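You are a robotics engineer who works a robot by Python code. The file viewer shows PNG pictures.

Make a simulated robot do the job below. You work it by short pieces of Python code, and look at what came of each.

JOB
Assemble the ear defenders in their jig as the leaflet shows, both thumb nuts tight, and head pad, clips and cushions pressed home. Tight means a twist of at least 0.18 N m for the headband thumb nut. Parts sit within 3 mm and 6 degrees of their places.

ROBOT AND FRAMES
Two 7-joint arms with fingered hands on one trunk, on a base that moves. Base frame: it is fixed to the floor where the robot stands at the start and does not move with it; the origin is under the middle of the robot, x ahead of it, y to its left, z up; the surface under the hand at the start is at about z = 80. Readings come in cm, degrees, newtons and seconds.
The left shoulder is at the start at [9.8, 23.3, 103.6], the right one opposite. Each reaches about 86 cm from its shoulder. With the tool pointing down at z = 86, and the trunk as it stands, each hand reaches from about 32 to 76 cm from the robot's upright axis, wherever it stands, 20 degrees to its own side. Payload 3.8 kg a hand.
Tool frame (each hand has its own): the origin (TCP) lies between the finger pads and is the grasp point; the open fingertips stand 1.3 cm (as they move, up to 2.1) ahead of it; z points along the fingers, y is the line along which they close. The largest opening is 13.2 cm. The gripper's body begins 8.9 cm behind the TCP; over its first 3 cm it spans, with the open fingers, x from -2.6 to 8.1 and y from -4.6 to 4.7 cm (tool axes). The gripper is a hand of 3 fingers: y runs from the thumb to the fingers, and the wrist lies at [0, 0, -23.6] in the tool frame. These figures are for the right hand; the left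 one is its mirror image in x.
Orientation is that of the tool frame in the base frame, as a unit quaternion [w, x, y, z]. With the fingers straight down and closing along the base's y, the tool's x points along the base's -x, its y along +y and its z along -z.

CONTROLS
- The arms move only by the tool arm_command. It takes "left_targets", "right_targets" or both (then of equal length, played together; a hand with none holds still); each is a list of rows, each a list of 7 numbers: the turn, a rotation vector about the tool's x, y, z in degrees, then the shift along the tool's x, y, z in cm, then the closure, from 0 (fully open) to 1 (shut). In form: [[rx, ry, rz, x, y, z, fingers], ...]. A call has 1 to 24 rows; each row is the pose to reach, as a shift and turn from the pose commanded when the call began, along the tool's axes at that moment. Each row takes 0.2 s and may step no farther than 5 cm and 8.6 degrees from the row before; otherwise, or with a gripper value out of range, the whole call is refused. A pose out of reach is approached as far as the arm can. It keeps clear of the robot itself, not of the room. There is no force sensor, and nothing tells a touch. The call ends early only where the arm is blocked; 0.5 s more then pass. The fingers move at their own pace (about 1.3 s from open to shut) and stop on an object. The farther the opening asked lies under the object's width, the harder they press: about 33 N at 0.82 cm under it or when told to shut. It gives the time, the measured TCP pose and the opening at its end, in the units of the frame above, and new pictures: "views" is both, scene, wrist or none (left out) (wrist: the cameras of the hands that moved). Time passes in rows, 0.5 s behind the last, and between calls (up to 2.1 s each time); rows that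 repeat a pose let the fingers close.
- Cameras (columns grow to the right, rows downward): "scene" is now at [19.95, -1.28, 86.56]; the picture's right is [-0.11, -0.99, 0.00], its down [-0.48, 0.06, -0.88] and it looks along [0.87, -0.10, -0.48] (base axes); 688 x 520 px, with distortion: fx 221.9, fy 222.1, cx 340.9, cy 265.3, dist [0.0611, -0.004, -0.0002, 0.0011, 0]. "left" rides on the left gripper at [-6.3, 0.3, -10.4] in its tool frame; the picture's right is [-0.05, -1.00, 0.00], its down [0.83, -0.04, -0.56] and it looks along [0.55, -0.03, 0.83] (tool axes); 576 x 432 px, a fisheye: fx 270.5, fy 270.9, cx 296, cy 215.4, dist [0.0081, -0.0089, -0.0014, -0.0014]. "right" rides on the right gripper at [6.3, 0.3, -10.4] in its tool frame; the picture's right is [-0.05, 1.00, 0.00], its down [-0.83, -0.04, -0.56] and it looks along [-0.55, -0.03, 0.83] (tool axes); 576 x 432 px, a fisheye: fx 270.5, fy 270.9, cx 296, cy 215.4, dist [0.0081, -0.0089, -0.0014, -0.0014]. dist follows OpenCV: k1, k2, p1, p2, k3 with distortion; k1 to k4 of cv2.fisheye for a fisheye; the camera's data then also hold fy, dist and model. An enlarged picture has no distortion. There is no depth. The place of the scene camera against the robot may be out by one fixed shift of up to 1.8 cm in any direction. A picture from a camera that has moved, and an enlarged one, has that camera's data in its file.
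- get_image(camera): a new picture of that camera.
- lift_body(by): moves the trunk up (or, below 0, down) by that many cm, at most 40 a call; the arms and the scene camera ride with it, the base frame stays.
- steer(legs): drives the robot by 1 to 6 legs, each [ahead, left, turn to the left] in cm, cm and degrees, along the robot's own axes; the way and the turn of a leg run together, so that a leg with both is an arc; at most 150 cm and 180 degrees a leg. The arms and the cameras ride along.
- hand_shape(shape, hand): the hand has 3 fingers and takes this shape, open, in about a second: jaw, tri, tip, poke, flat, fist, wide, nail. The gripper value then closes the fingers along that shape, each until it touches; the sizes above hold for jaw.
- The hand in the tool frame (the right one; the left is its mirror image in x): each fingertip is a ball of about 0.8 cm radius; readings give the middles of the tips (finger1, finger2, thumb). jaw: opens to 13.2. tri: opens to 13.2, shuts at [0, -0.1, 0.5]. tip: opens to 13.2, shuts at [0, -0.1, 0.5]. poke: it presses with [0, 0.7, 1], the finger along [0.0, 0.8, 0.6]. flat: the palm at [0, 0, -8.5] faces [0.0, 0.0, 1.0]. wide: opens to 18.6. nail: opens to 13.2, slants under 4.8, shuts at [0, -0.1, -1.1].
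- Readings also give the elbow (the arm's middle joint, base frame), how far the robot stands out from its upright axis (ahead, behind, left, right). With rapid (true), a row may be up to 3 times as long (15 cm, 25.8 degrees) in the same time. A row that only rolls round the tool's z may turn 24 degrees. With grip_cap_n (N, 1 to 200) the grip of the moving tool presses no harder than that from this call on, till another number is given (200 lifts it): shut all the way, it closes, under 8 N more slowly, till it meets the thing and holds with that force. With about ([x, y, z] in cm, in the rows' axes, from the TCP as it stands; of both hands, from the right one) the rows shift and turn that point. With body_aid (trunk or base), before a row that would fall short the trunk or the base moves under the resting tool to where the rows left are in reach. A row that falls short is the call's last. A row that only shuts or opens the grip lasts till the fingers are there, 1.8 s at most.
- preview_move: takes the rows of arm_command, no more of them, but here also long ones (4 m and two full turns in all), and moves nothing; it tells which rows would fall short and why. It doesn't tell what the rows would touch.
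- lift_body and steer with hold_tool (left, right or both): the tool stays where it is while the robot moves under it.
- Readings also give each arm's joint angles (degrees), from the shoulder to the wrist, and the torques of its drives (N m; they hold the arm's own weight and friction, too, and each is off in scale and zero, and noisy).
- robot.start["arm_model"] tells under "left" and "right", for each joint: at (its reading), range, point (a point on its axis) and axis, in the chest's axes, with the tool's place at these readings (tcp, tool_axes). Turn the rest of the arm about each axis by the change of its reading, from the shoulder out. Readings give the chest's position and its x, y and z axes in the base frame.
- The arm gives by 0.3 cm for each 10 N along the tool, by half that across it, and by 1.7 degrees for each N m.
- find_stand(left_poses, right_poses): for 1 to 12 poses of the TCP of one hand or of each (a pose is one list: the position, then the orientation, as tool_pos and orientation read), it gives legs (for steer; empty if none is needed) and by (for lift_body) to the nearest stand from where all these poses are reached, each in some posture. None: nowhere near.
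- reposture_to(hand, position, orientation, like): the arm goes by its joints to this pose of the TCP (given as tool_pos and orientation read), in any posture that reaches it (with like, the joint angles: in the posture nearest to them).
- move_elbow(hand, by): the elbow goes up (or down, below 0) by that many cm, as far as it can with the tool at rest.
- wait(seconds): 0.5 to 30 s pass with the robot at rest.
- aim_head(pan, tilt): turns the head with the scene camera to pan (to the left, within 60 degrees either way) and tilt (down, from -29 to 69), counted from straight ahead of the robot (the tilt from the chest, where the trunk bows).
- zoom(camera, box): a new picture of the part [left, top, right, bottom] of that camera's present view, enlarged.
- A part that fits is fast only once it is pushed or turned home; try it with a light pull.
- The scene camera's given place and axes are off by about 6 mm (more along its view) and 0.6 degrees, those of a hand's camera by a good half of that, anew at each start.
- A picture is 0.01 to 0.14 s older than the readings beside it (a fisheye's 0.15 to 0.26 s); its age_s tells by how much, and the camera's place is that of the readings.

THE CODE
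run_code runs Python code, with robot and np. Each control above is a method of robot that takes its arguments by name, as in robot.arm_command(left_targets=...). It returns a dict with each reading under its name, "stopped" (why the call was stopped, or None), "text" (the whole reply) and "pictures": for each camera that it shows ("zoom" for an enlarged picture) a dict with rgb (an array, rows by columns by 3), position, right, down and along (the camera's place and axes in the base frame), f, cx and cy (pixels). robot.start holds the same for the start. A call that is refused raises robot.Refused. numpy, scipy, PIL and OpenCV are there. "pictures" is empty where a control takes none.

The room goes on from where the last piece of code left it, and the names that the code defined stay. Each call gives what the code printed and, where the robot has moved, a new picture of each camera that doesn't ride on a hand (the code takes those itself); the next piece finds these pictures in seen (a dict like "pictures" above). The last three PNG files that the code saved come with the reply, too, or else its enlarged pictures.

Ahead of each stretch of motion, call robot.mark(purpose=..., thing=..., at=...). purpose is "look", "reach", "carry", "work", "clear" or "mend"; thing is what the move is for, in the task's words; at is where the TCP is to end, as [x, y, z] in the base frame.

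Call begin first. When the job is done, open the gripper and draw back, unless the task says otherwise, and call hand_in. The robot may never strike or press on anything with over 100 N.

Request:
begin()

```text
The code runs in /workdir/runs/start0.
t: 0.0
left_tool_pos: [42.36, 25.03, 106.2]
left_orientation: [0.0, 0.0, 1.0, 0.0]
left_gripper_width: 13.18
left_shape: jaw
left_fingertips: [[-1.11, 7.4, 0.5], [1.18, 7.32, 0.48], [-0.03, -7.48, 0.35]]
left_joint angles: [136.7, 84.1, -62.6, 106.5, -58.8, 115.2, -27.6]
left_joint torques: [8.69, 0.19, 6.41, -2.56, -0.08, -0.04, -0.1]
left_elbow: [28.39, 46.95, 115.66]
right_tool_pos: [36.91, -4.45, 102.53]
right_orientation: [0.001, 0.0, 1.0, 0.001]
right_gripper_width: 13.2
right_shape: jaw
right_fingertips: [[1.15, 7.41, 0.5], [-1.24, 7.36, 0.48], [0.01, -7.5, 0.32]]
right_joint angles: [129.2, 46.7, -46.6, 110.7, 116.7, -115.2, 12.5]
right_joint torques: [17.47, 0.89, 6.58, -2.61, 0.08, 0.0, 0.13]
right_elbow: [40.33, -30.95, 112.32]
trunk travel left (down, up): [-32.5, 15.7]
robot x, y, heading: [-0.27, 0.29, -0.2]
stands out: [51.1, 28.3, 54.1, 37.5]
chest position: [5.14, -0.09, 102.5]
chest axes: [[0.8578, 0.0, -0.514], [0.0, 1.0, 0.0], [0.514, 0.0, 0.8578]]
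head pan, tilt: [-6.6, 28.8]
at 0 s; pictures: scene
```

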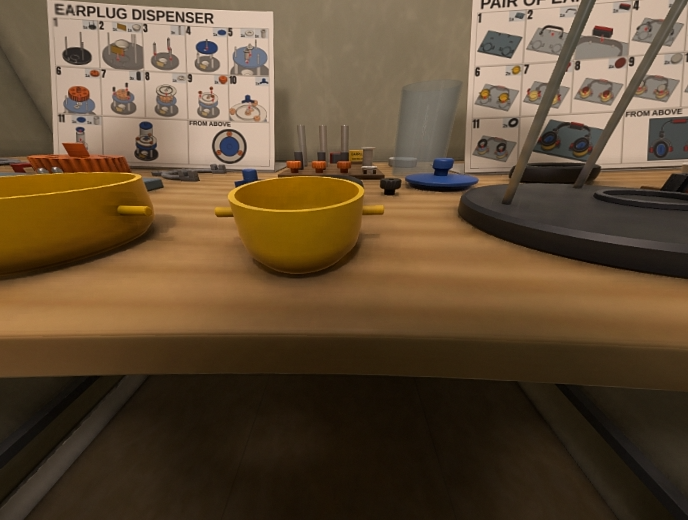

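```python
from PIL import Image
import json
print(robot.start.keys())
print(robot.start['arm_model'])
def save(p,name):
    Image.fromarray(np.asarray(p['rgb']).astype('uint8')).save(name)
def info(p):
    return {k:(np.round(v,3).tolist() if k!='rgb' and not isinstance(v,str) else (v if k!='rgb' else None)) for k,v in p.items()}
for c in ['left','right']:
    r=robot.get_image(camera=c)
    p=r['pictures'][c]; save(p,f'{c}.png'); print(info(p))
r=robot.zoom(camera='scene',box=[460,0,688,172])
p=r['pictures']['zoom']; save(p,'z.png'); print(info(p), p['rgb'].shape)
```

```text
dict_keys(['stopped', 'text', 't', 'left_tool_pos', 'left_orientation', 'left_gripper_width', 'left_shape', 'left_fingertips', 'left_joint angles', 'left_joint torques', 'left_elbow', 'right_tool_pos', 'right_orientation', 'right_gripper_width', 'right_shape', 'right_fingertips', 'right_joint angles', 'right_joint torques', 'right_elbow', 'trunk travel left (down, up)', 'robot x, y, heading', 'stands out', 'chest position', 'chest axes', 'head pan, tilt', 'pictures', 'arm_model'])
{'left': {'at': [136.66, 84.11, -62.63, 106.49, -58.82, 115.16, -27.56], 'range': [[-66.0, 170.0], [-23.0, 147.0], [-147.0, 147.0], [2.0, 144.0], [-164.0, 164.0], [-115.0, 115.0], [-172.0, 172.0]], 'point': [[2.0, 17.39, 0.0], [3.4, 23.25, 3.37], [6.0, 30.94, 8.63], [12.74, 47.09, 23.18], [15.04, 41.2, 30.89], [17.89, 24.96, 42.63], [20.71, 24.96, 37.91]], 'axis': [[0.0, -0.9553, -0.2955], [-0.7273, -0.2028, 0.6557], [-0.269, -0.7946, -0.5442], [0.9361, -0.0829, -0.3417], [-0.1407, 0.8022, -0.5802], [0.7604, 0.4629, 0.4556], [-0.514, 0.0002, 0.8578]], 'slides': [False, False, False, False, False, False, False], 'tcp': [30.03, 24.96, 22.36], 'tool_axes': [[-0.8578, -0.0002, -0.514], [-0.0001, 1.0, -0.0003], [0.514, -0.0002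, -0.8578]]}, 'right': {'at': [129.22, 46.66, -46.63, 110.73, 116.66, -115.17, 12.48], 'range': [[-66.0, 170.0], [-23.0, 147.0], [-147.0, 147.0], [2.0, 144.0], [-164.0, 164.0], [-115.0, 115.0], [-172.0, 172.0]], 'point': [[2.0, -17.39, 0.0], [3.58, -23.31, 3.18], [10.1, -26.28, 9.67], [24.86, -30.76, 26.41], [22.89, -22.33, 31.35], [15.08, -4.45, 36.72], [17.91, -4.44, 32.0]], 'axis': [[0.0, -0.9553, 0.2955], [0.6323, -0.2289, -0.7401], [0.6745, -0.3073, 0.6713], [-0.7214, -0.4679, 0.5106], [-0.3857, 0.8838, 0.2649], [0.8377, 0.2152, 0.5019], [0.5139, 0.0002, -0.8579]], 'slides': [False, False, False, False, False, False, False], 'tcp': [27.23, -4.44, 16.44], 'tool_axes': [[-0.8579, 0.0008, -0.5139], [0.0006, 1.0, 0.0006], [0.5139, 0.0002, -0.8579]]}}
{'position': [48.7, 25.28, 116.61], 'right': [0.052, -0.999, -0.0], 'down': [-0.83, -0.043, 0.556], 'along': [-0.555, -0.028, -0.831], 'f': 270.5, 'cx': 296.0, 'cy': 215.4, 'fy': 270.9, 'dist': [0.008, -0.009, -0.001, -0.001], 'model': 'fisheye', 'age_s': 0.249, 'rgb': None}
{'position': [30.64, -4.19, 112.93], 'right': [0.052, 0.999, 0.001], 'down': [0.831, -0.044, 0.555], 'along': [0.554, -0.028, -0.832], 'f': 270.5, 'cx': 296.0, 'cy': 215.4, 'fy': 270.9, 'dist': [0.008, -0.009, -0.001, -0.001], 'model': 'fisheye', 'age_s': 0.165, 'rgb': None}
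{'position': [19.95, -1.28, 86.56], 'right': [-0.115, -0.993, 0.0], 'down': [-0.479, 0.055, -0.876], 'along': [0.87, -0.101, -0.482], 'f': 710.1, 'cx': -329.2, 'cy': 783.2, 'age_s': 0.053, 'rgb': None} (516, 688, 3)
at 0 s; pictures: left.png, right.png, z.png
```

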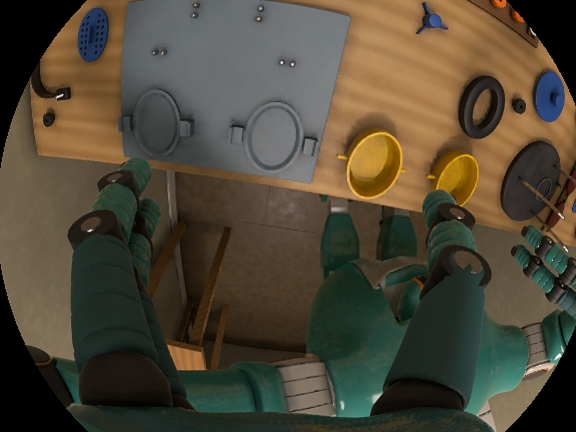

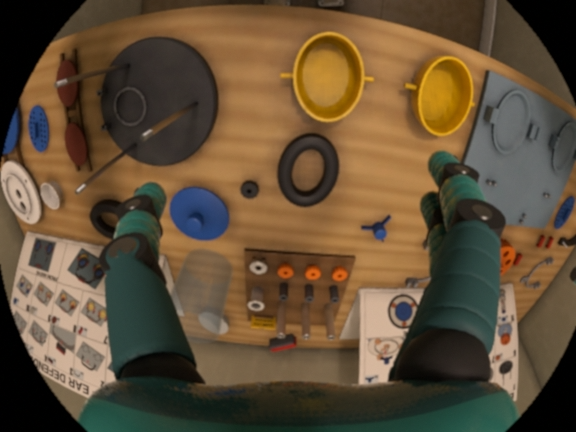

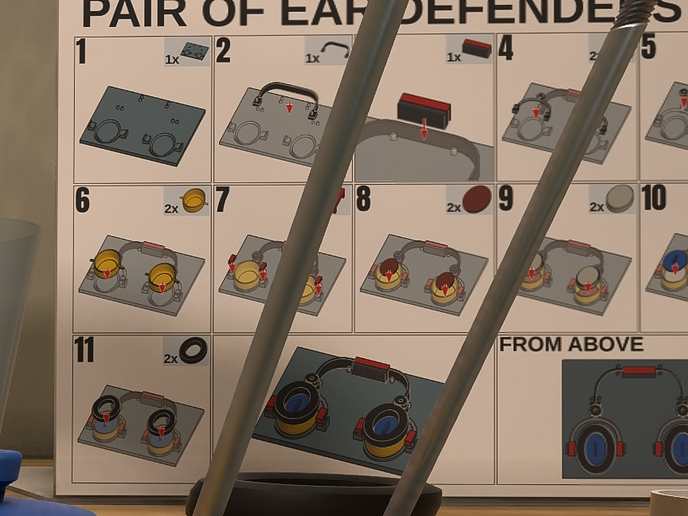

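```python
def Z(cam,box,name=None):
    r=robot.zoom(camera=cam,box=box); p=r['pictures']['zoom']
    if name: save(p,name)
    return p
a=Z('left',[20,0,220,150],'a.png'); print(info(a),a['rgb'].shape)
b=Z('left',[180,0,380,200],'b.png')
c=Z('right',[0,220,180,410],'c.png')
```

```text
{'position': [48.7, 25.28, 116.61], 'right': [0.052, -0.999, -0.0], 'down': [-0.83, -0.043, 0.556], 'along': [-0.555, -0.028, -0.831], 'f': 304.5, 'cx': 652.8, 'cy': 652.8, 'age_s': 0.249, 'rgb': None} (576, 576, 3)
at 0 s; pictures: a.png, b.png, c.png
```

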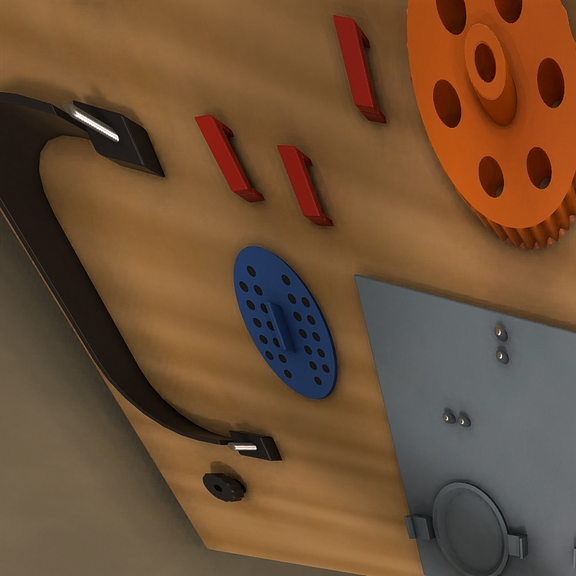

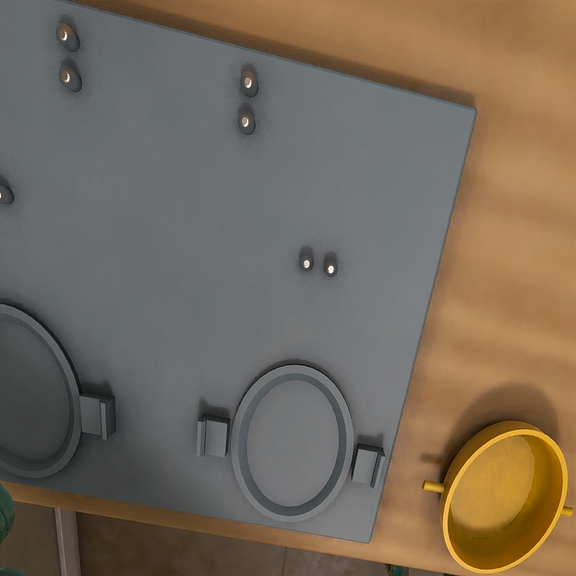

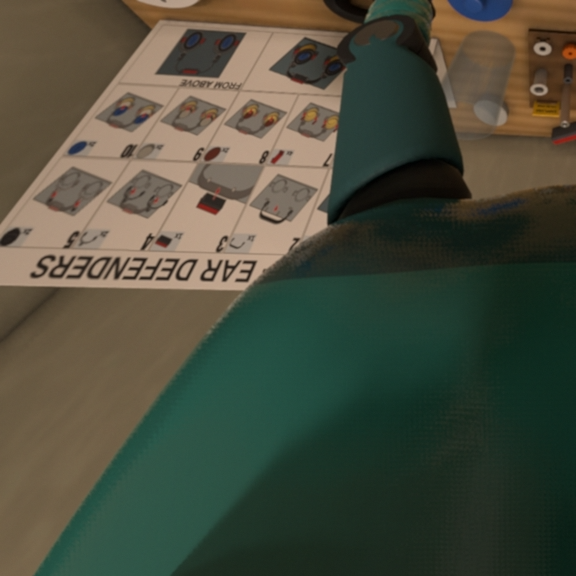

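```python
robot.mark(purpose='look',thing='leaflet and parts',at=[36.9,-4.5,118])
r=robot.lift_body(by=15.5); print(r['text'])
r=robot.aim_head(pan=-35,tilt=20); print(r['text'])
print(info(r['pictures']['scene']))
```

```text
t: 2.5
left_tool_pos: [42.7, 24.89, 121.51]
left_orientation: [-0.002, 0.0, 1.0, -0.001]
left_gripper_width: 13.18
left_shape: jaw
left_fingertips: [[-1.11, 7.4, 0.5], [1.18, 7.32, 0.48], [-0.03, -7.48, 0.35]]
left_joint angles: [106.1, 70.3, -58.5, 92.7, -68.1, 115.0, -36.7]
left_joint torques: [11.74, 2.93, 7.35, -2.02, -0.03, 0.05, -0.14]
left_elbow: [24.5, 44.53, 131.5]
right_tool_pos: [37.25, -4.54, 117.87]
right_orientation: [0.0, 0.001, 1.0, 0.001]
right_gripper_width: 13.2
right_shape: jaw
right_fingertips: [[1.15, 7.41, 0.5], [-1.24, 7.36, 0.48], [0.01, -7.5, 0.32]]
right_joint angles: [104.0, 40.1, -48.3, 98.9, 107.9, -115.0, -2.2]
right_joint torques: [19.22, 2.26, 7.79, -0.97, 0.19, -0.05, 0.17]
right_elbow: [33.04, -30.69, 128.38]
trunk travel left (down, up): [-48.0, 0.2]
robot x, y, heading: [-0.26, 0.29, -0.2]
stands out: [51.4, 28.0, 51.6, 37.6]
chest position: [-1.52, 0.07, 118.2]
chest axes: [[0.9913, -0.0001, -0.1319], [0.0, 1.0, -0.0001], [0.1319, 0.0001, 0.9913]]
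head pan, tilt: [-6.6, 28.9]
t: 3.9
left_tool_pos: [42.42, 24.99, 121.62]
left_orientation: [0.001, 0.0, 1.0, -0.001]
left_gripper_width: 13.18
left_shape: jaw
left_fingertips: [[-1.11, 7.4, 0.5], [1.18, 7.32, 0.48], [-0.03, -7.48, 0.35]]
left_joint angles: [106.1, 70.5, -58.5, 92.9, -68.0, 115.0, -36.7]
left_joint torques: [11.72, 2.79, 7.18, -1.88, -0.07, -0.03, -0.17]
left_elbow: [24.29, 44.66, 131.75]
right_tool_pos: [36.98, -4.4, 118.1]
right_orientation: [0.0, 0.001, 1.0, 0.001]
right_gripper_width: 13.2
right_shape: jaw
right_fingertips: [[1.15, 7.41, 0.5], [-1.24, 7.36, 0.48], [0.01, -7.5, 0.32]]
right_joint angles: [104.1, 40.2, -48.3, 98.9, 108.1, -115.1, -2.1]
right_joint torques: [19.29, 2.05, 7.45, -1.24, 0.11, 0.01, 0.14]
right_elbow: [32.93, -31.18, 128.46]
trunk travel left (down, up): [-48.0, 0.2]
robot x, y, heading: [-0.27, 0.29, -0.2]
stands out: [51.1, 28.0, 51.6, 37.7]
chest position: [-1.74, -0.01, 118.24]
chest axes: [[0.9915, 0.0, -0.1302], [0.0, 1.0, 0.0], [0.1302, 0.0, 0.9915]]
head pan, tilt: [-35.0, 19.9]
{'position': [20.27, -6.63, 107.4], 'right': [-0.574, -0.819, 0.0], 'down': [-0.28, 0.196, -0.94], 'along': [0.77, -0.539, -0.341], 'f': 221.9, 'cx': 340.9, 'cy': 265.3, 'fy': 222.1, 'dist': [0.061, -0.004, -0.0, 0.001, 0.0], 'model': 'radial', 'age_s': 0.036, 'rgb': None}
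at 4 s; pictures: scene
```

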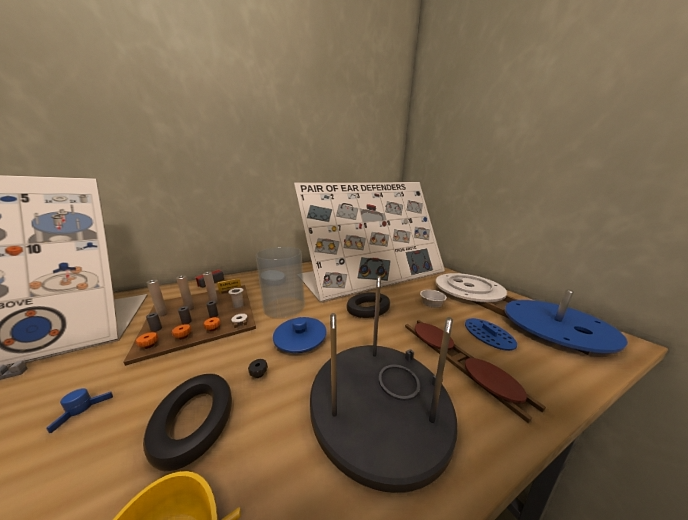

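```python
S1=seen['scene']
a=Z('scene',[290,175,450,305],'a.png')
b=Z('scene',[298,190,388,258],'b.png')
c=Z('scene',[360,185,450,253],'c.png')
```

```text
at 4 s; pictures: a.png, b.png, c.png
```

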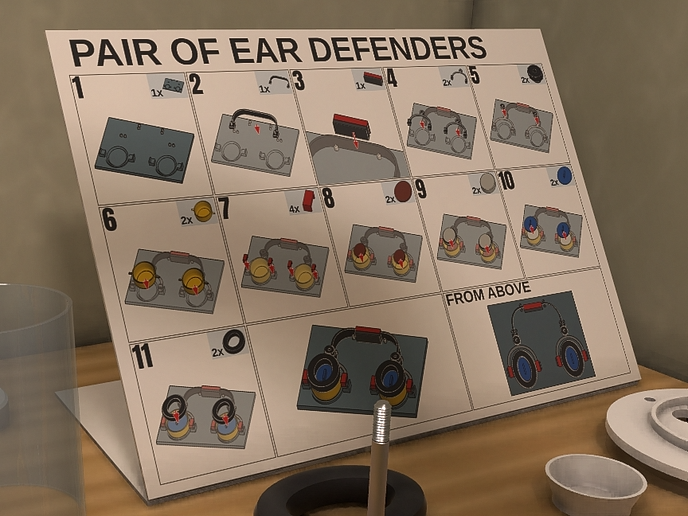

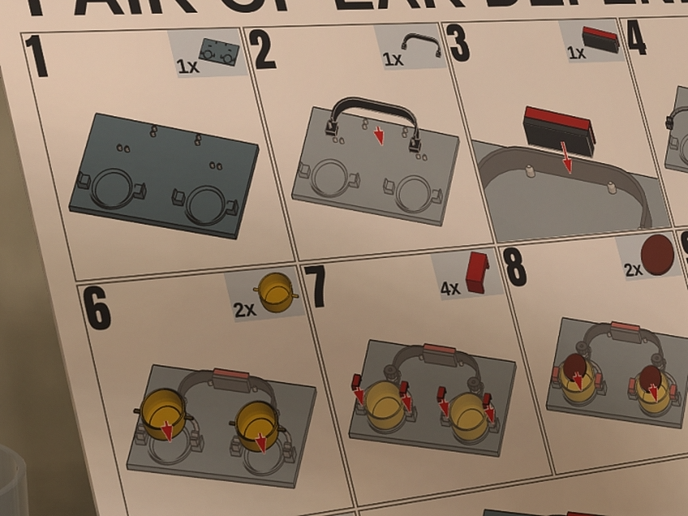

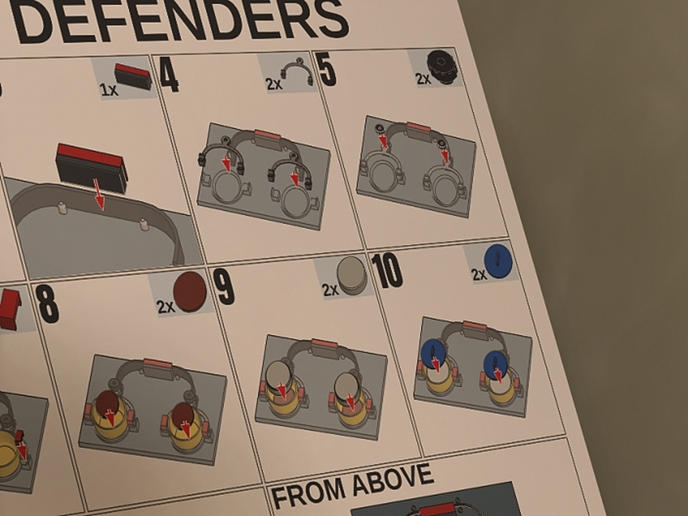

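```python
a=Z('scene',[345,245,405,290],'a.png')
b=Z('scene',[392,240,452,285],'b.png')
c=Z('scene',[378,188,438,233],'c.png')
```

```text
at 4 s; pictures: a.png, b.png, c.png
```

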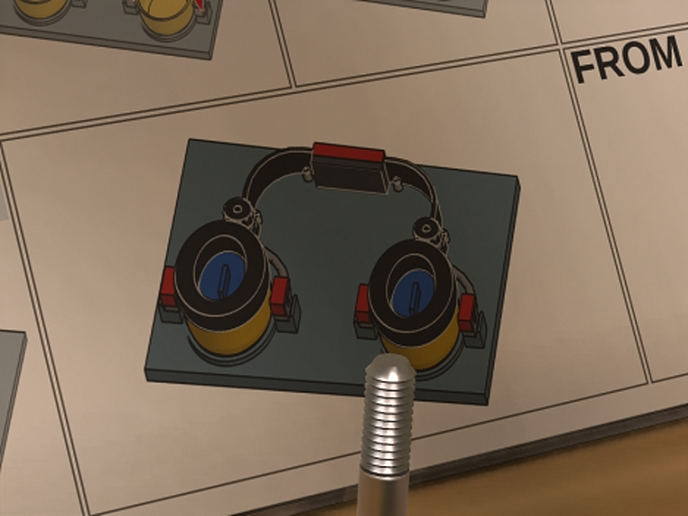

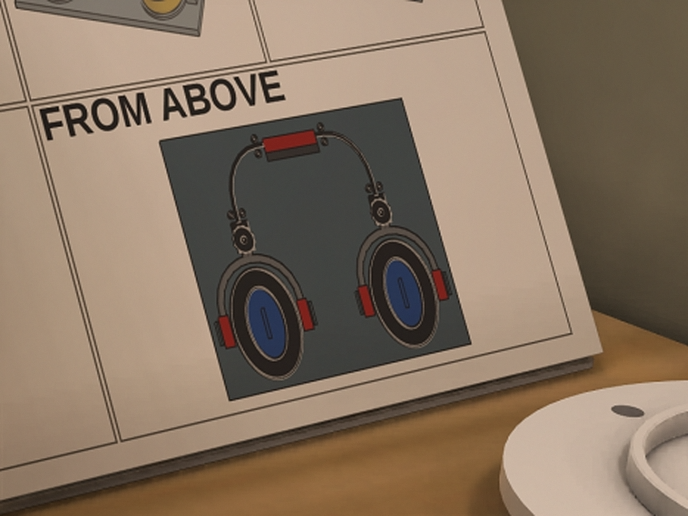

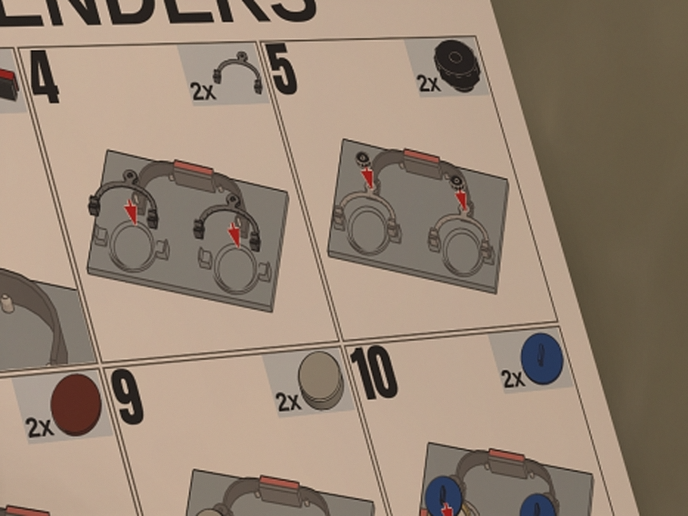

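```python
a=Z('scene',[400,260,640,440],'a.png')
b=Z('scene',[120,250,320,400],'b.png')
r=robot.get_image(camera='right'); R1=r['pictures']['right']; save(R1,'c.png')
```

```text
at 4 s; pictures: a.png, b.png, c.png
```

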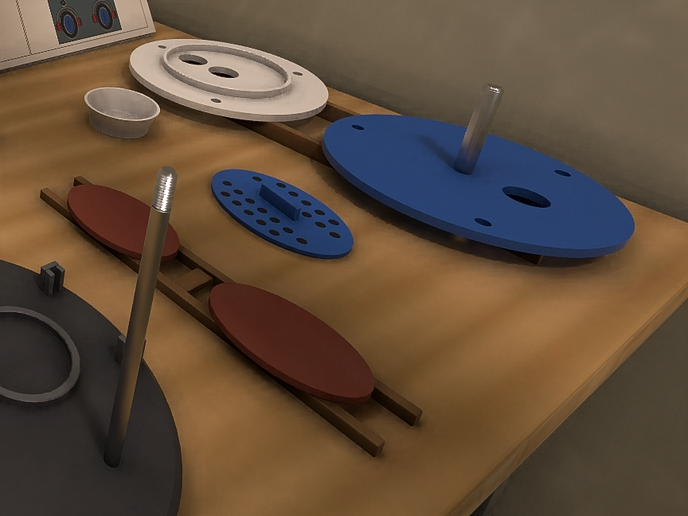

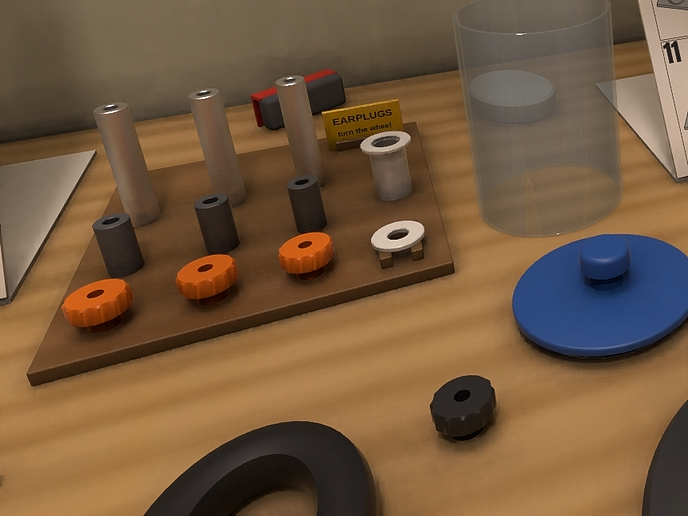

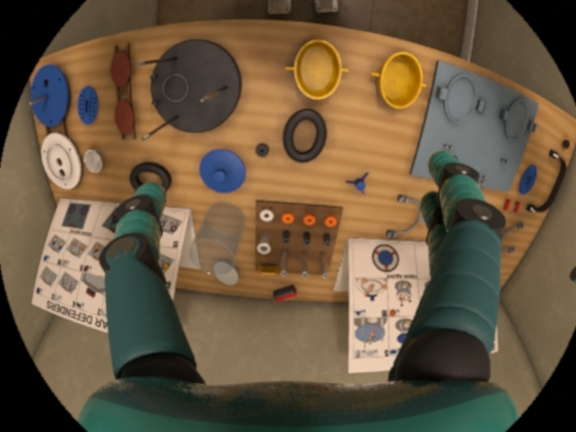

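```python
r=robot.get_image(camera='left'); L1=r['pictures']['left']; save(L1,'c.png')
a=Z('left',[60,0,260,150],'a.png')
b=Z('left',[250,0,450,150],'b.png')
```

```text
at 4 s; pictures: c.png, a.png, b.png
```

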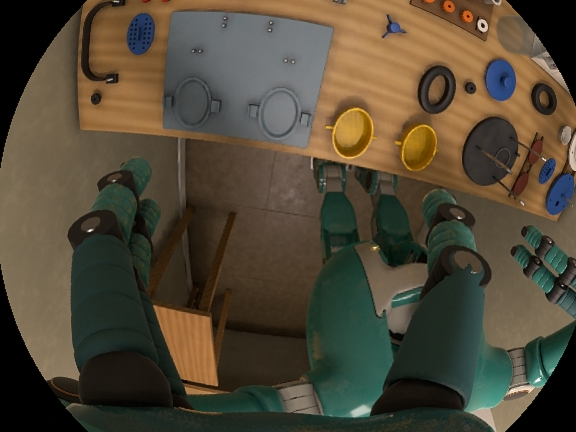

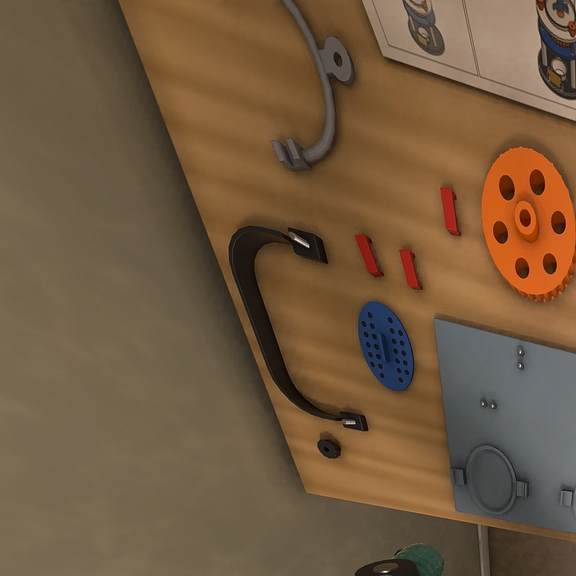

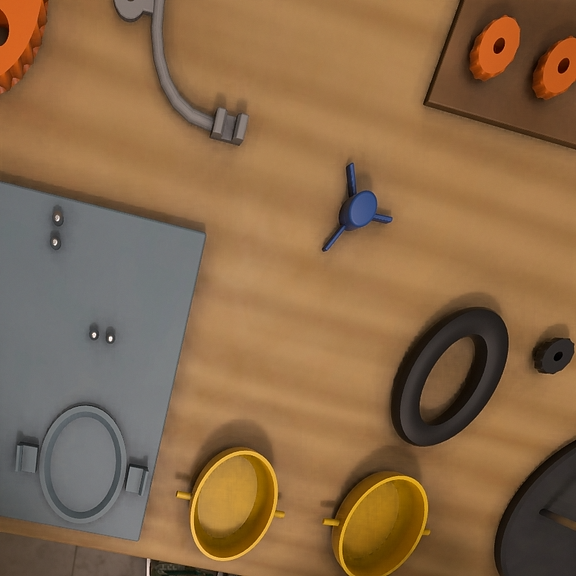

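```python
robot.mark(purpose='look',thing='parts on the left',at=[42.4,25,121.6])
r=robot.aim_head(pan=35,tilt=32); S2=r['pictures']['scene']; print(info(S2))
```

```text
{'position': [19.82, 6.28, 105.03], 'right': [0.572, -0.82, 0.0], 'down': [-0.434, -0.303, -0.849], 'along': [0.696, 0.486, -0.529], 'f': 221.9, 'cx': 340.9, 'cy': 265.3, 'fy': 222.1, 'dist': [0.061, -0.004, -0.0, 0.001, 0.0], 'model': 'radial', 'age_s': 0.052, 'rgb': None}
at 6 s; pictures: scene
```

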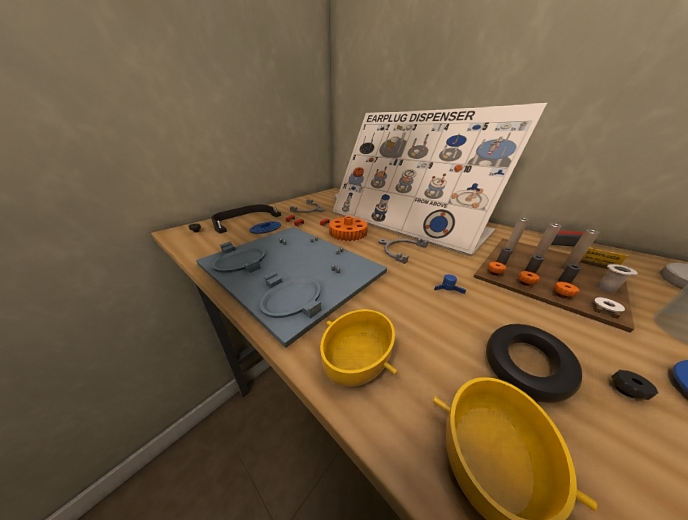

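```python
a=Z('scene',[180,170,360,260],'a.png')
b=Z('scene',[190,215,390,350],'b.png')
c=Z('scene',[340,205,480,305],'c.png')
```

```text
at 6 s; pictures: a.png, b.png, c.png
```

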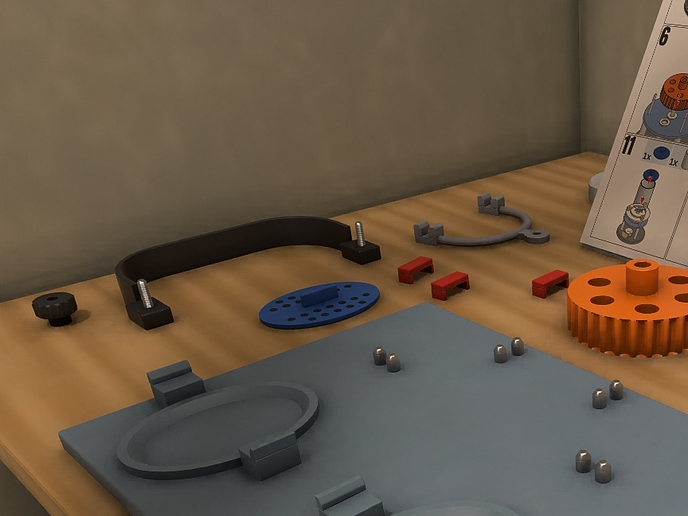

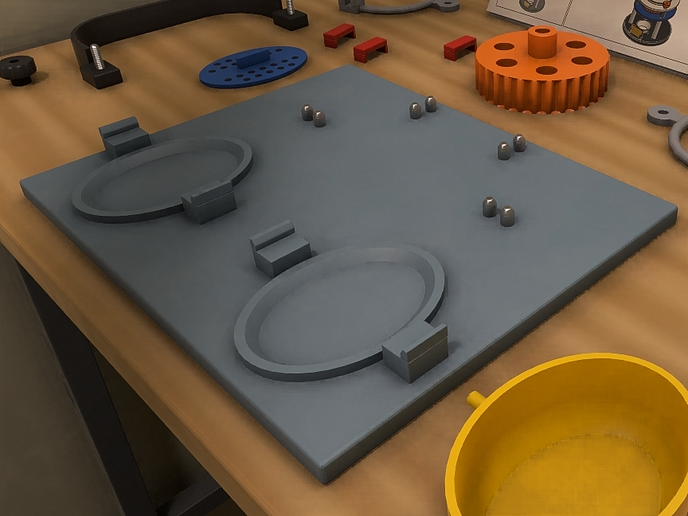

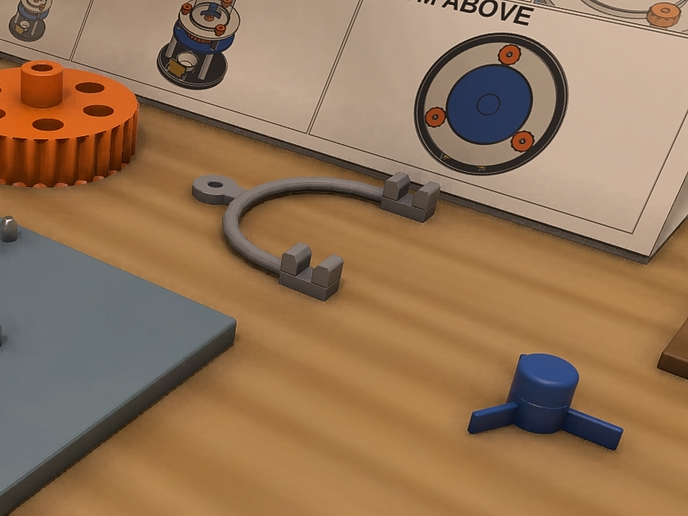

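```python
import time, cv2
util='''
import numpy as np, cv2
from PIL import Image, ImageDraw
from scipy.spatial.transform import Rotation as Rot
def save(p,name):
    a=p['rgb'] if isinstance(p,dict) else p
    Image.fromarray(np.asarray(a).astype('uint8')).save(name)
def camR(p): return np.array([p['right'],p['down'],p['along']],float)
def proj(p,X):
    X=np.asarray(X,float); sh=X.shape[:-1]
    c=(X.reshape(-1,3)-np.array(p['position']))@camR(p).T
    z=c[:,2].copy(); bad=z<1e-3; z[bad]=1e-3
    x=c[:,0]/z; y=c[:,1]/z
    fx=p['f']; fy=p.get('fy',fx)
    m=p.get('model')
    if m=='fisheye':
        rr=np.hypot(c[:,0],c[:,1])+1e-9; th=np.arctan2(rr,c[:,2]); k=p['dist']
        td=th*(1+k[0]*th**2+k[1]*th**4+k[2]*th**6+k[3]*th**8)
        x=c[:,0]/rr*td; y=c[:,1]/rr*td; bad=th>1.3
    elif m is not None:
        k1,k2,p1,p2,k3=p['dist']; r2=x*x+y*y; bad|=r2>5
        f=1+k1*r2+k2*r2**2+k3*r2**3
        x,y=x*f+2*p1*x*y+p2*(r2+2*x*x), y*f+p1*(r2+2*y*y)+2*p2*x*y
    uv=np.stack([fx*x+p['cx'],fy*y+p['cy']],-1); uv[bad]=-1e4
    return uv.reshape(sh+(2,))
def ray(p,u,v):
    fx=p['f']; fy=p.get('fy',fx); m=p.get('model')
    K=np.array([[fx,0,p['cx']],[0,fy,p['cy']],[0,0,1.]])
    if m=='fisheye':
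        x,y=cv2.fisheye.undistortPoints(np.array([[[u,v]]],float),K,np.array(p['dist'],float))[0,0]
    elif m is not None:
        x,y=cv2.undistortPointsIter(np.array([[[u,v]]],float),K,np.array(p['dist'],float),None,None,(3,50,1e-9))[0,0]
    else: x,y=(u-p['cx'])/fx,(v-p['cy'])/fy
    d=camR(p).T@np.array([x,y,1.]); return d/np.linalg.norm(d)
def onz(p,u,v,z):
    d=ray(p,u,v); o=np.array(p['position']); return o+d*(z-o[2])/d[2]
def tri(obs):
    A=np.zeros((3,3)); b=np.zeros(3); L=[]
    for p,u,v in obs:
        d=ray(p,u,v); o=np.array(p['position']); M=np.eye(3)-np.outer(d,d); A+=M; b+=M@o; L.append((M,o))
    X=np.linalg.solve(A,b); return X,[round(float(np.linalg.norm(M@(X-o))),2) for M,o in L]
def ortho(ps,x0,x1,y0,y1,z,s,grid=5):
    # picture: up=+x, left=+y
    if isinstance(ps,dict): ps=[ps]
    H=int((x1-x0)*s); W=int((y1-y0)*s)
    xs=x1-(np.arange(H)+.5)/s; ys=y1-(np.arange(W)+.5)/s
    X=np.stack(np.broadcast_arrays(xs[:,None],ys[None,:],np.array(z,float)),-1)
    out=np.zeros((H,W,3),np.uint8)
    for p in ps:
        uv=proj(p,X).astype('float32'); im=np.asarray(p['rgb']).astype('uint8')
        ok=(uv[...,0]>=1)&(uv[...,0]<im.shape[1]-2)&(uv[...,1]>=1)&(uv[...,1]<im.shape[0]-2)
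        w=cv2.remap(im,uv[...,0],uv[...,1],cv2.INTER_CUBIC); out[ok]=w[ok]
    if grid:
        ov=out.copy()
        for x in np.arange(np.ceil(x0/grid)*grid,x1,grid):
            r=int(round((x1-x)*s-.5)); cv2.line(ov,(0,r),(W,r),(0,255,255),1)
        for y in np.arange(np.ceil(y0/grid)*grid,y1,grid):
            c=int(round((y1-y)*s-.5)); cv2.line(ov,(c,0),(c,H),(0,255,255),1)
        out=cv2.addWeighted(ov,.25,out,.75,0)
        for x in np.arange(np.ceil(x0/grid)*grid,x1,grid):
            cv2.putText(out,'%g'%x,(2,int((x1-x)*s)-2),0,.38,(255,255,255),1)
        for y in np.arange(np.ceil(y0/grid)*grid,y1,grid):
            cv2.putText(out,'%g'%y,(int((y1-y)*s)+2,11),0,.38,(255,255,255),1)
    return out
'''
open('util.py','w').write(util); exec(util)
def tiles(cam,box,nx,ny,ov=8):
    l,t,r,b=box; out=[]
    for j in range(ny):
        for i in range(nx):
            bx=[max(l,l+(r-l)*i/nx-ov),max(t,t+(b-t)*j/ny-ov),min(r,l+(r-l)*(i+1)/nx+ov),min(b,t+(b-t)*(j+1)/ny+ov)]
            out.append(Z(cam,[int(v) for v in bx]))
    return out
t0=time.time()
TR1=tiles('right',[20,20,576,320],4,3)
TL1=tiles('left',[60,0,576,230],4,2)
print(time.time()-t0)
save(ortho([R1]+TR1,20,95,-75,85,80,8),'a.png')
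save(ortho([L1]+TL1,20,95,-75,85,80,8),'b.png')
```

```text
30.335053205490112
at 6 s; pictures: a.png, b.png
```

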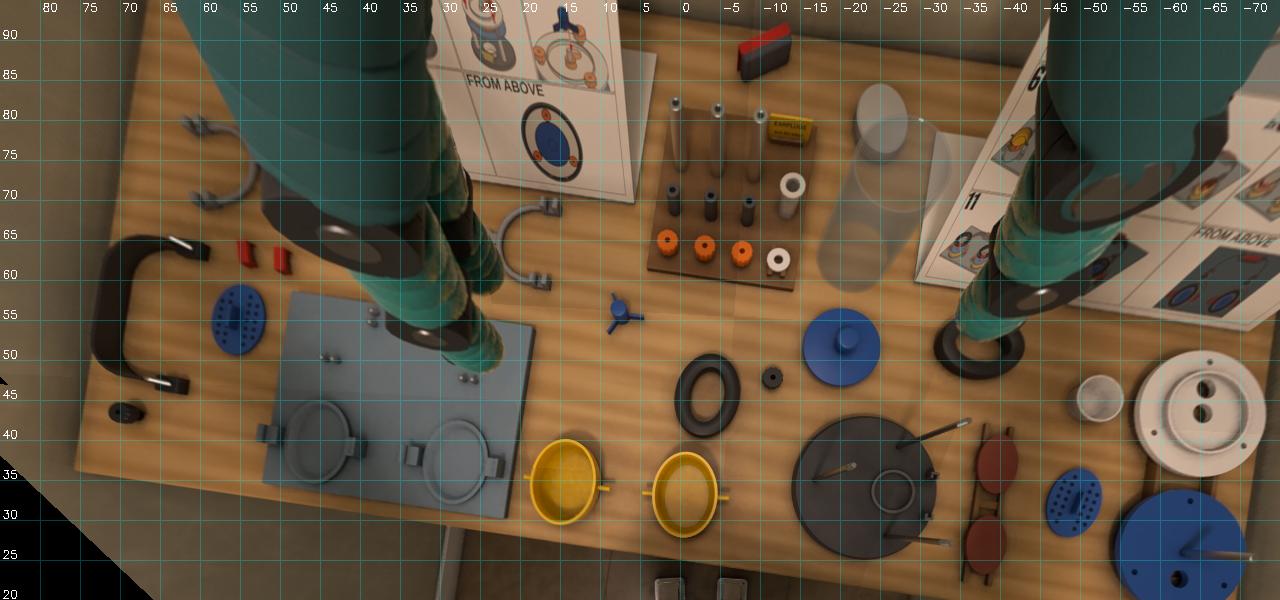

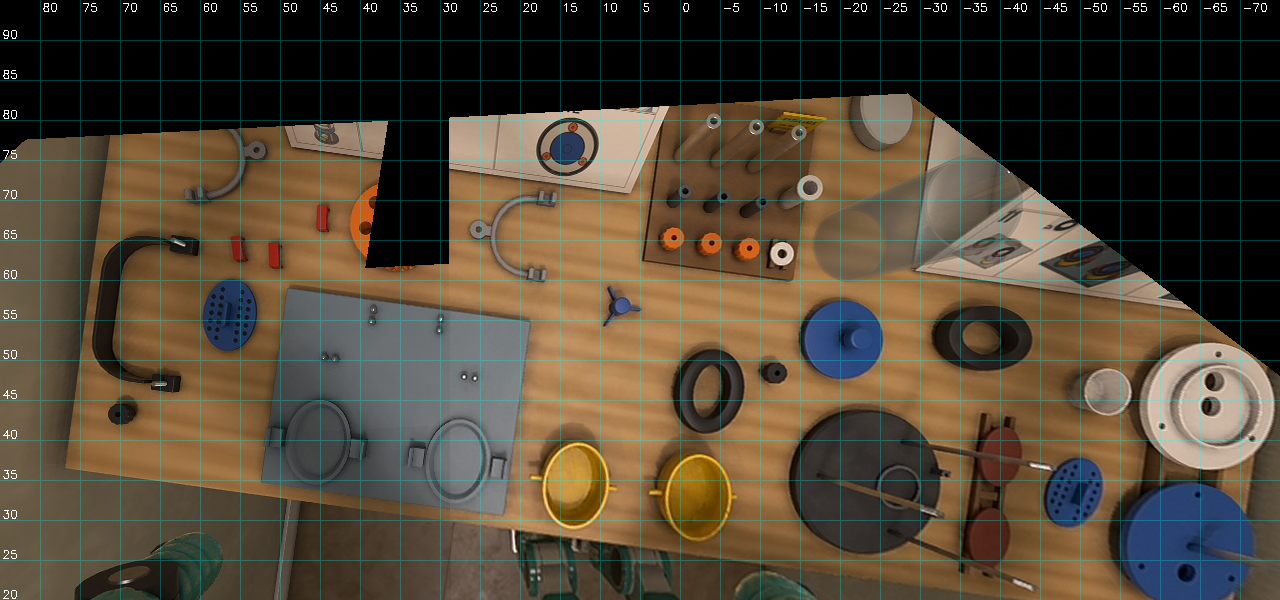

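```python
print(proj(L1,[[70,35,80],[75,35,80],[65,30,80]]))
a=Z('left',[200,0,330,40],'a.png'); print(info(a))
b=Z('left',[120,190,280,400],'b.png'); print(info(b)); Lst=b
c=Z('scene',[290,180,410,270],'c.png')
```

```text
[[246.85013436 -47.49481289]
 [248.76909131 -67.86775683]
 [273.09476618 -26.06221397]]
{'position': [48.74, 25.21, 132.05], 'right': [0.051, -0.999, 0.002], 'down': [-0.832, -0.042, 0.553], 'along': [-0.553, -0.03, -0.833], 'f': 891.3, 'cx': 431.2, 'cy': 1108.8, 'age_s': 0.248, 'rgb': None}
{'position': [48.74, 25.21, 132.05], 'right': [0.051, -0.999, 0.002], 'down': [-0.832, -0.042, 0.553], 'along': [-0.553, -0.03, -0.833], 'f': 520.1, 'cx': 551.1, 'cy': 56.8, 'age_s': 0.248, 'rgb': None}
at 6 s; pictures: a.png, b.png, c.png
```

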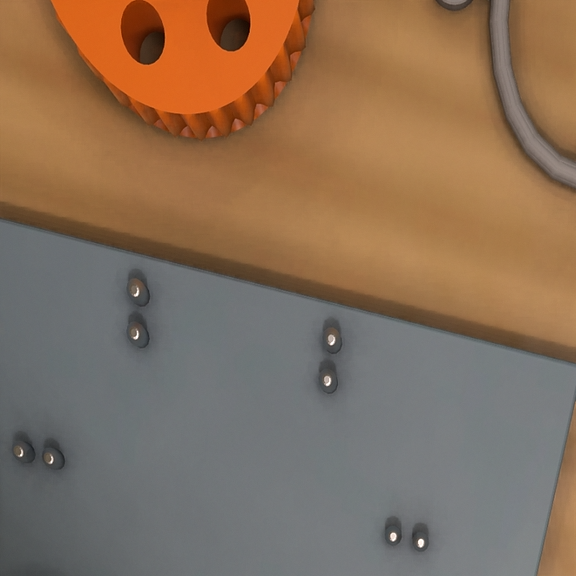

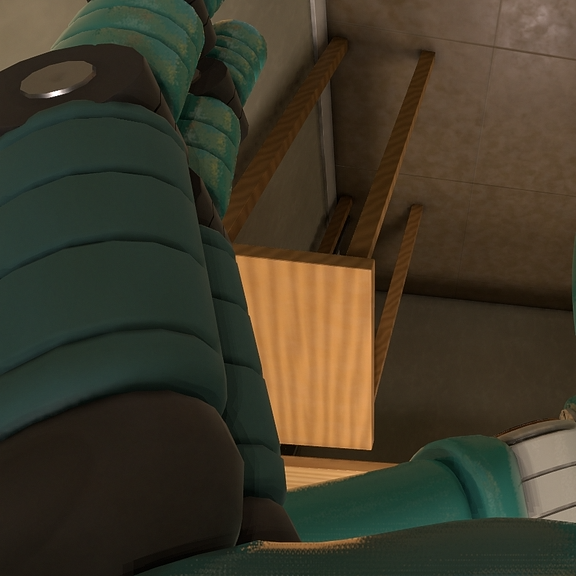

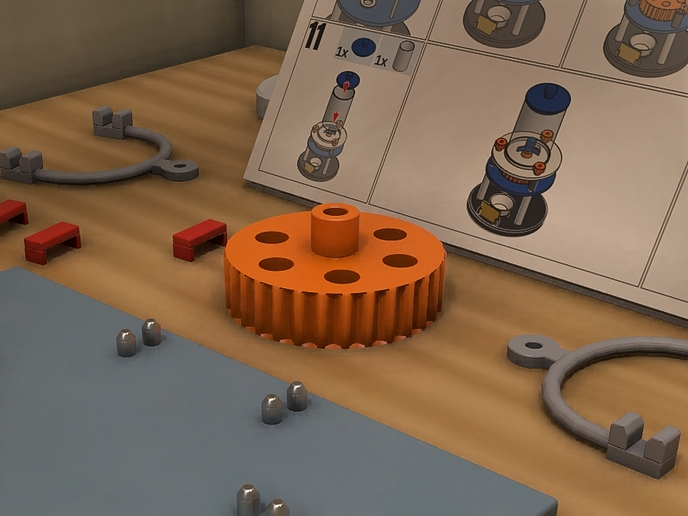

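```python
for uv in [(427,52),(338,40),(416,207),(345,197),(325,0),(335,200),(400,292),(570,310)]:
    print(uv,onz(Lst,*uv,0).round(0))
for uv in [(373,265),(372,449),(240,250)]:
    print(uv,onz(Lst,*uv,45).round(0))
a=Z('right',[330,170,576,330],'a.png')
b=Z('right',[150,180,350,330],'b.png')
c=Z('right',[10,30,200,230],'c.png')
```

```text
(427, 52) [-39.  58.   0.]
(338, 40) [-36.  84.   0.]
(416, 207) [-109.   68.    0.]
(345, 197) [-105.   94.    0.]
(325, 0) [-23.  86.   0.]
(335, 200) [-107.   98.    0.]
(400, 292) [-165.   80.    0.]
(570, 310) [-175.    5.    0.]
(373, 265) [-80.  67.  45.]
(372, 449) [-202.   84.   45.]
(240, 250) [-75. 102.  45.]
at 6 s; pictures: a.png, b.png, c.png
```

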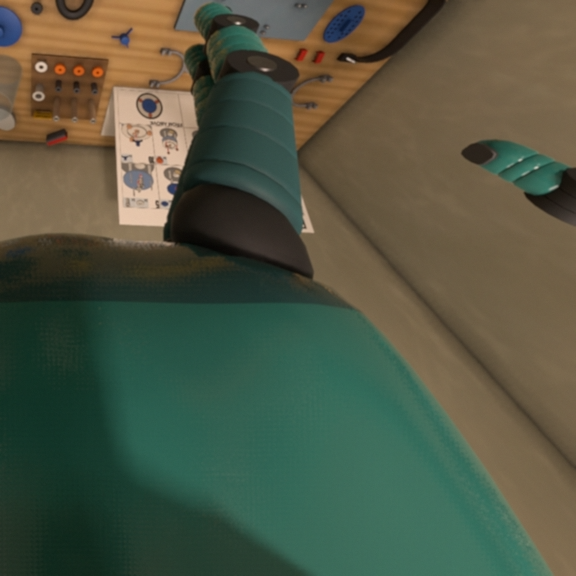

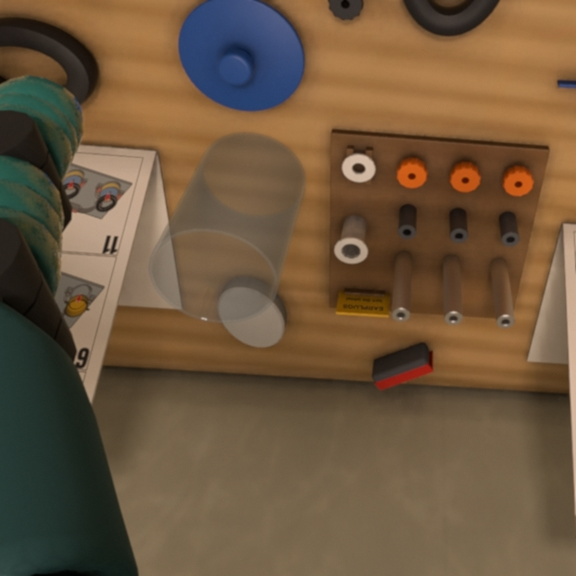

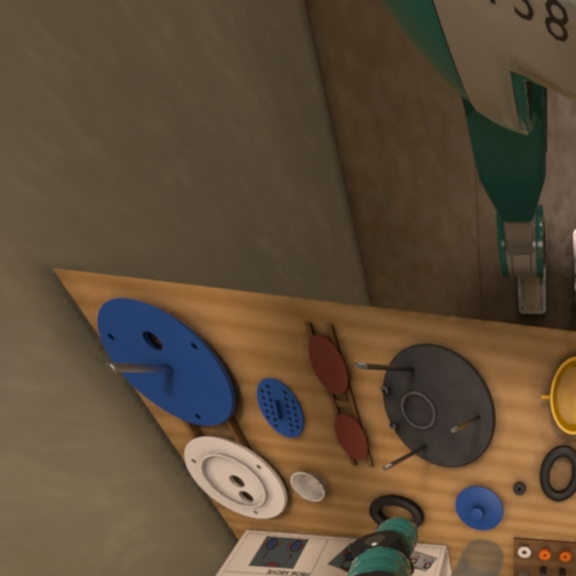

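```python
a=Z('left',[290,130,520,400],'a.png')
def qmat(q): return Rot.from_quat([q[1],q[2],q[3],q[0]]).as_matrix()
def mq(R):
    x,y,z,w=Rot.from_matrix(R).as_quat(); return [float(w),float(x),float(y),float(z)]
R0=np.array([[-1,0,0],[0,1,0],[0,0,-1.]])
def Rz(a): return Rot.from_euler('z',a,degrees=True).as_matrix()
def down(yaw): return Rz(yaw)@R0
for nm,kw in [('pad',dict(right_poses=[[86,-10,83]+mq(down(0))])),('band',dict(left_poses=[[55,70,82]+mq(down(0))])),('foam2',dict(left_poses=[[88,52,82]+mq(down(0))]))]:
    try:
        r=robot.find_stand(**kw); print(nm,r['text'])
    except Exception as e: print(nm,e)
print([m for m in dir(robot) if not m.startswith('_')])
```

```text
pad legs: [[15.0, 7.5, 0.0], [0.0, 0.0, 30.0]]
by: -10.0
band legs: [[7.5, 15.0, 0.0]]
by: -10.0
foam2 legs: [[22.5, 37.5, 0.0], [0.0, 0.0, -15.0]]
by: -10.0
['Refused', 'start']
at 6 s; pictures: scene, a.png
```

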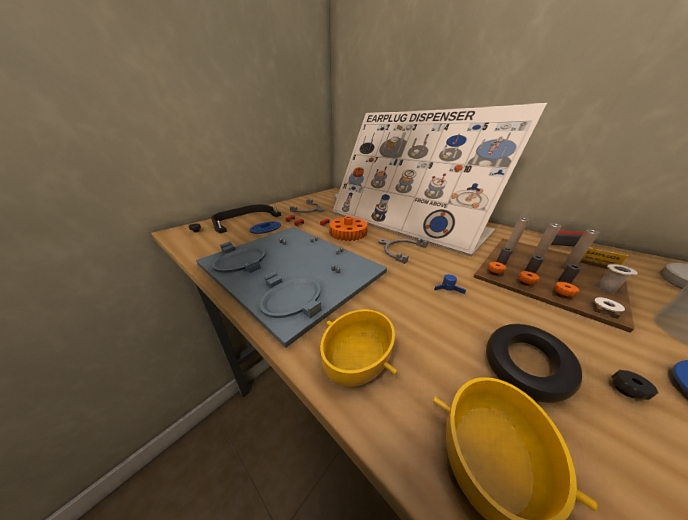

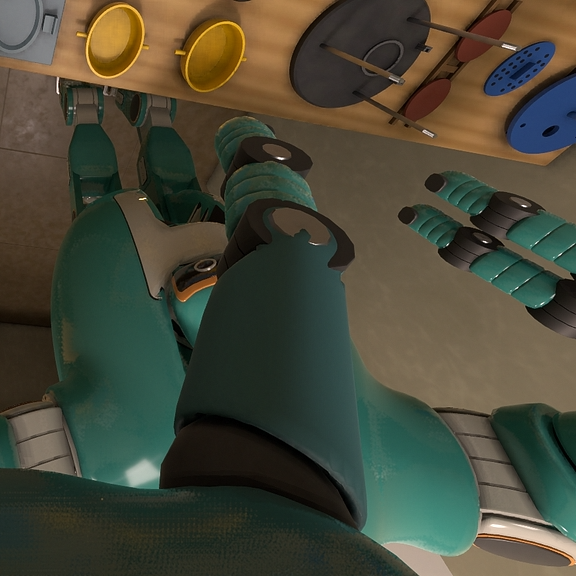

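```python
Ba=Z('right',[100,0,500,30],'a.png'); print(info(Ba))
Bb=Z('left',[300,150,460,330],'b.png'); print(info(Bb))
```

```text
{'position': [30.66, -4.25, 128.53], 'right': [0.054, 0.999, 0.0], 'down': [0.832, -0.045, 0.554], 'along': [0.553, -0.03, -0.833], 'f': 217.8, 'cx': 277.0, 'cy': 466.9, 'age_s': 0.164, 'rgb': None}
{'position': [48.74, 25.21, 132.05], 'right': [0.051, -0.999, 0.002], 'down': [-0.832, -0.042, 0.553], 'along': [-0.553, -0.03, -0.833], 'f': 717.5, 'cx': 14.7, 'cy': 202.2, 'age_s': 0.248, 'rgb': None}
at 6 s; pictures: a.png, b.png
```

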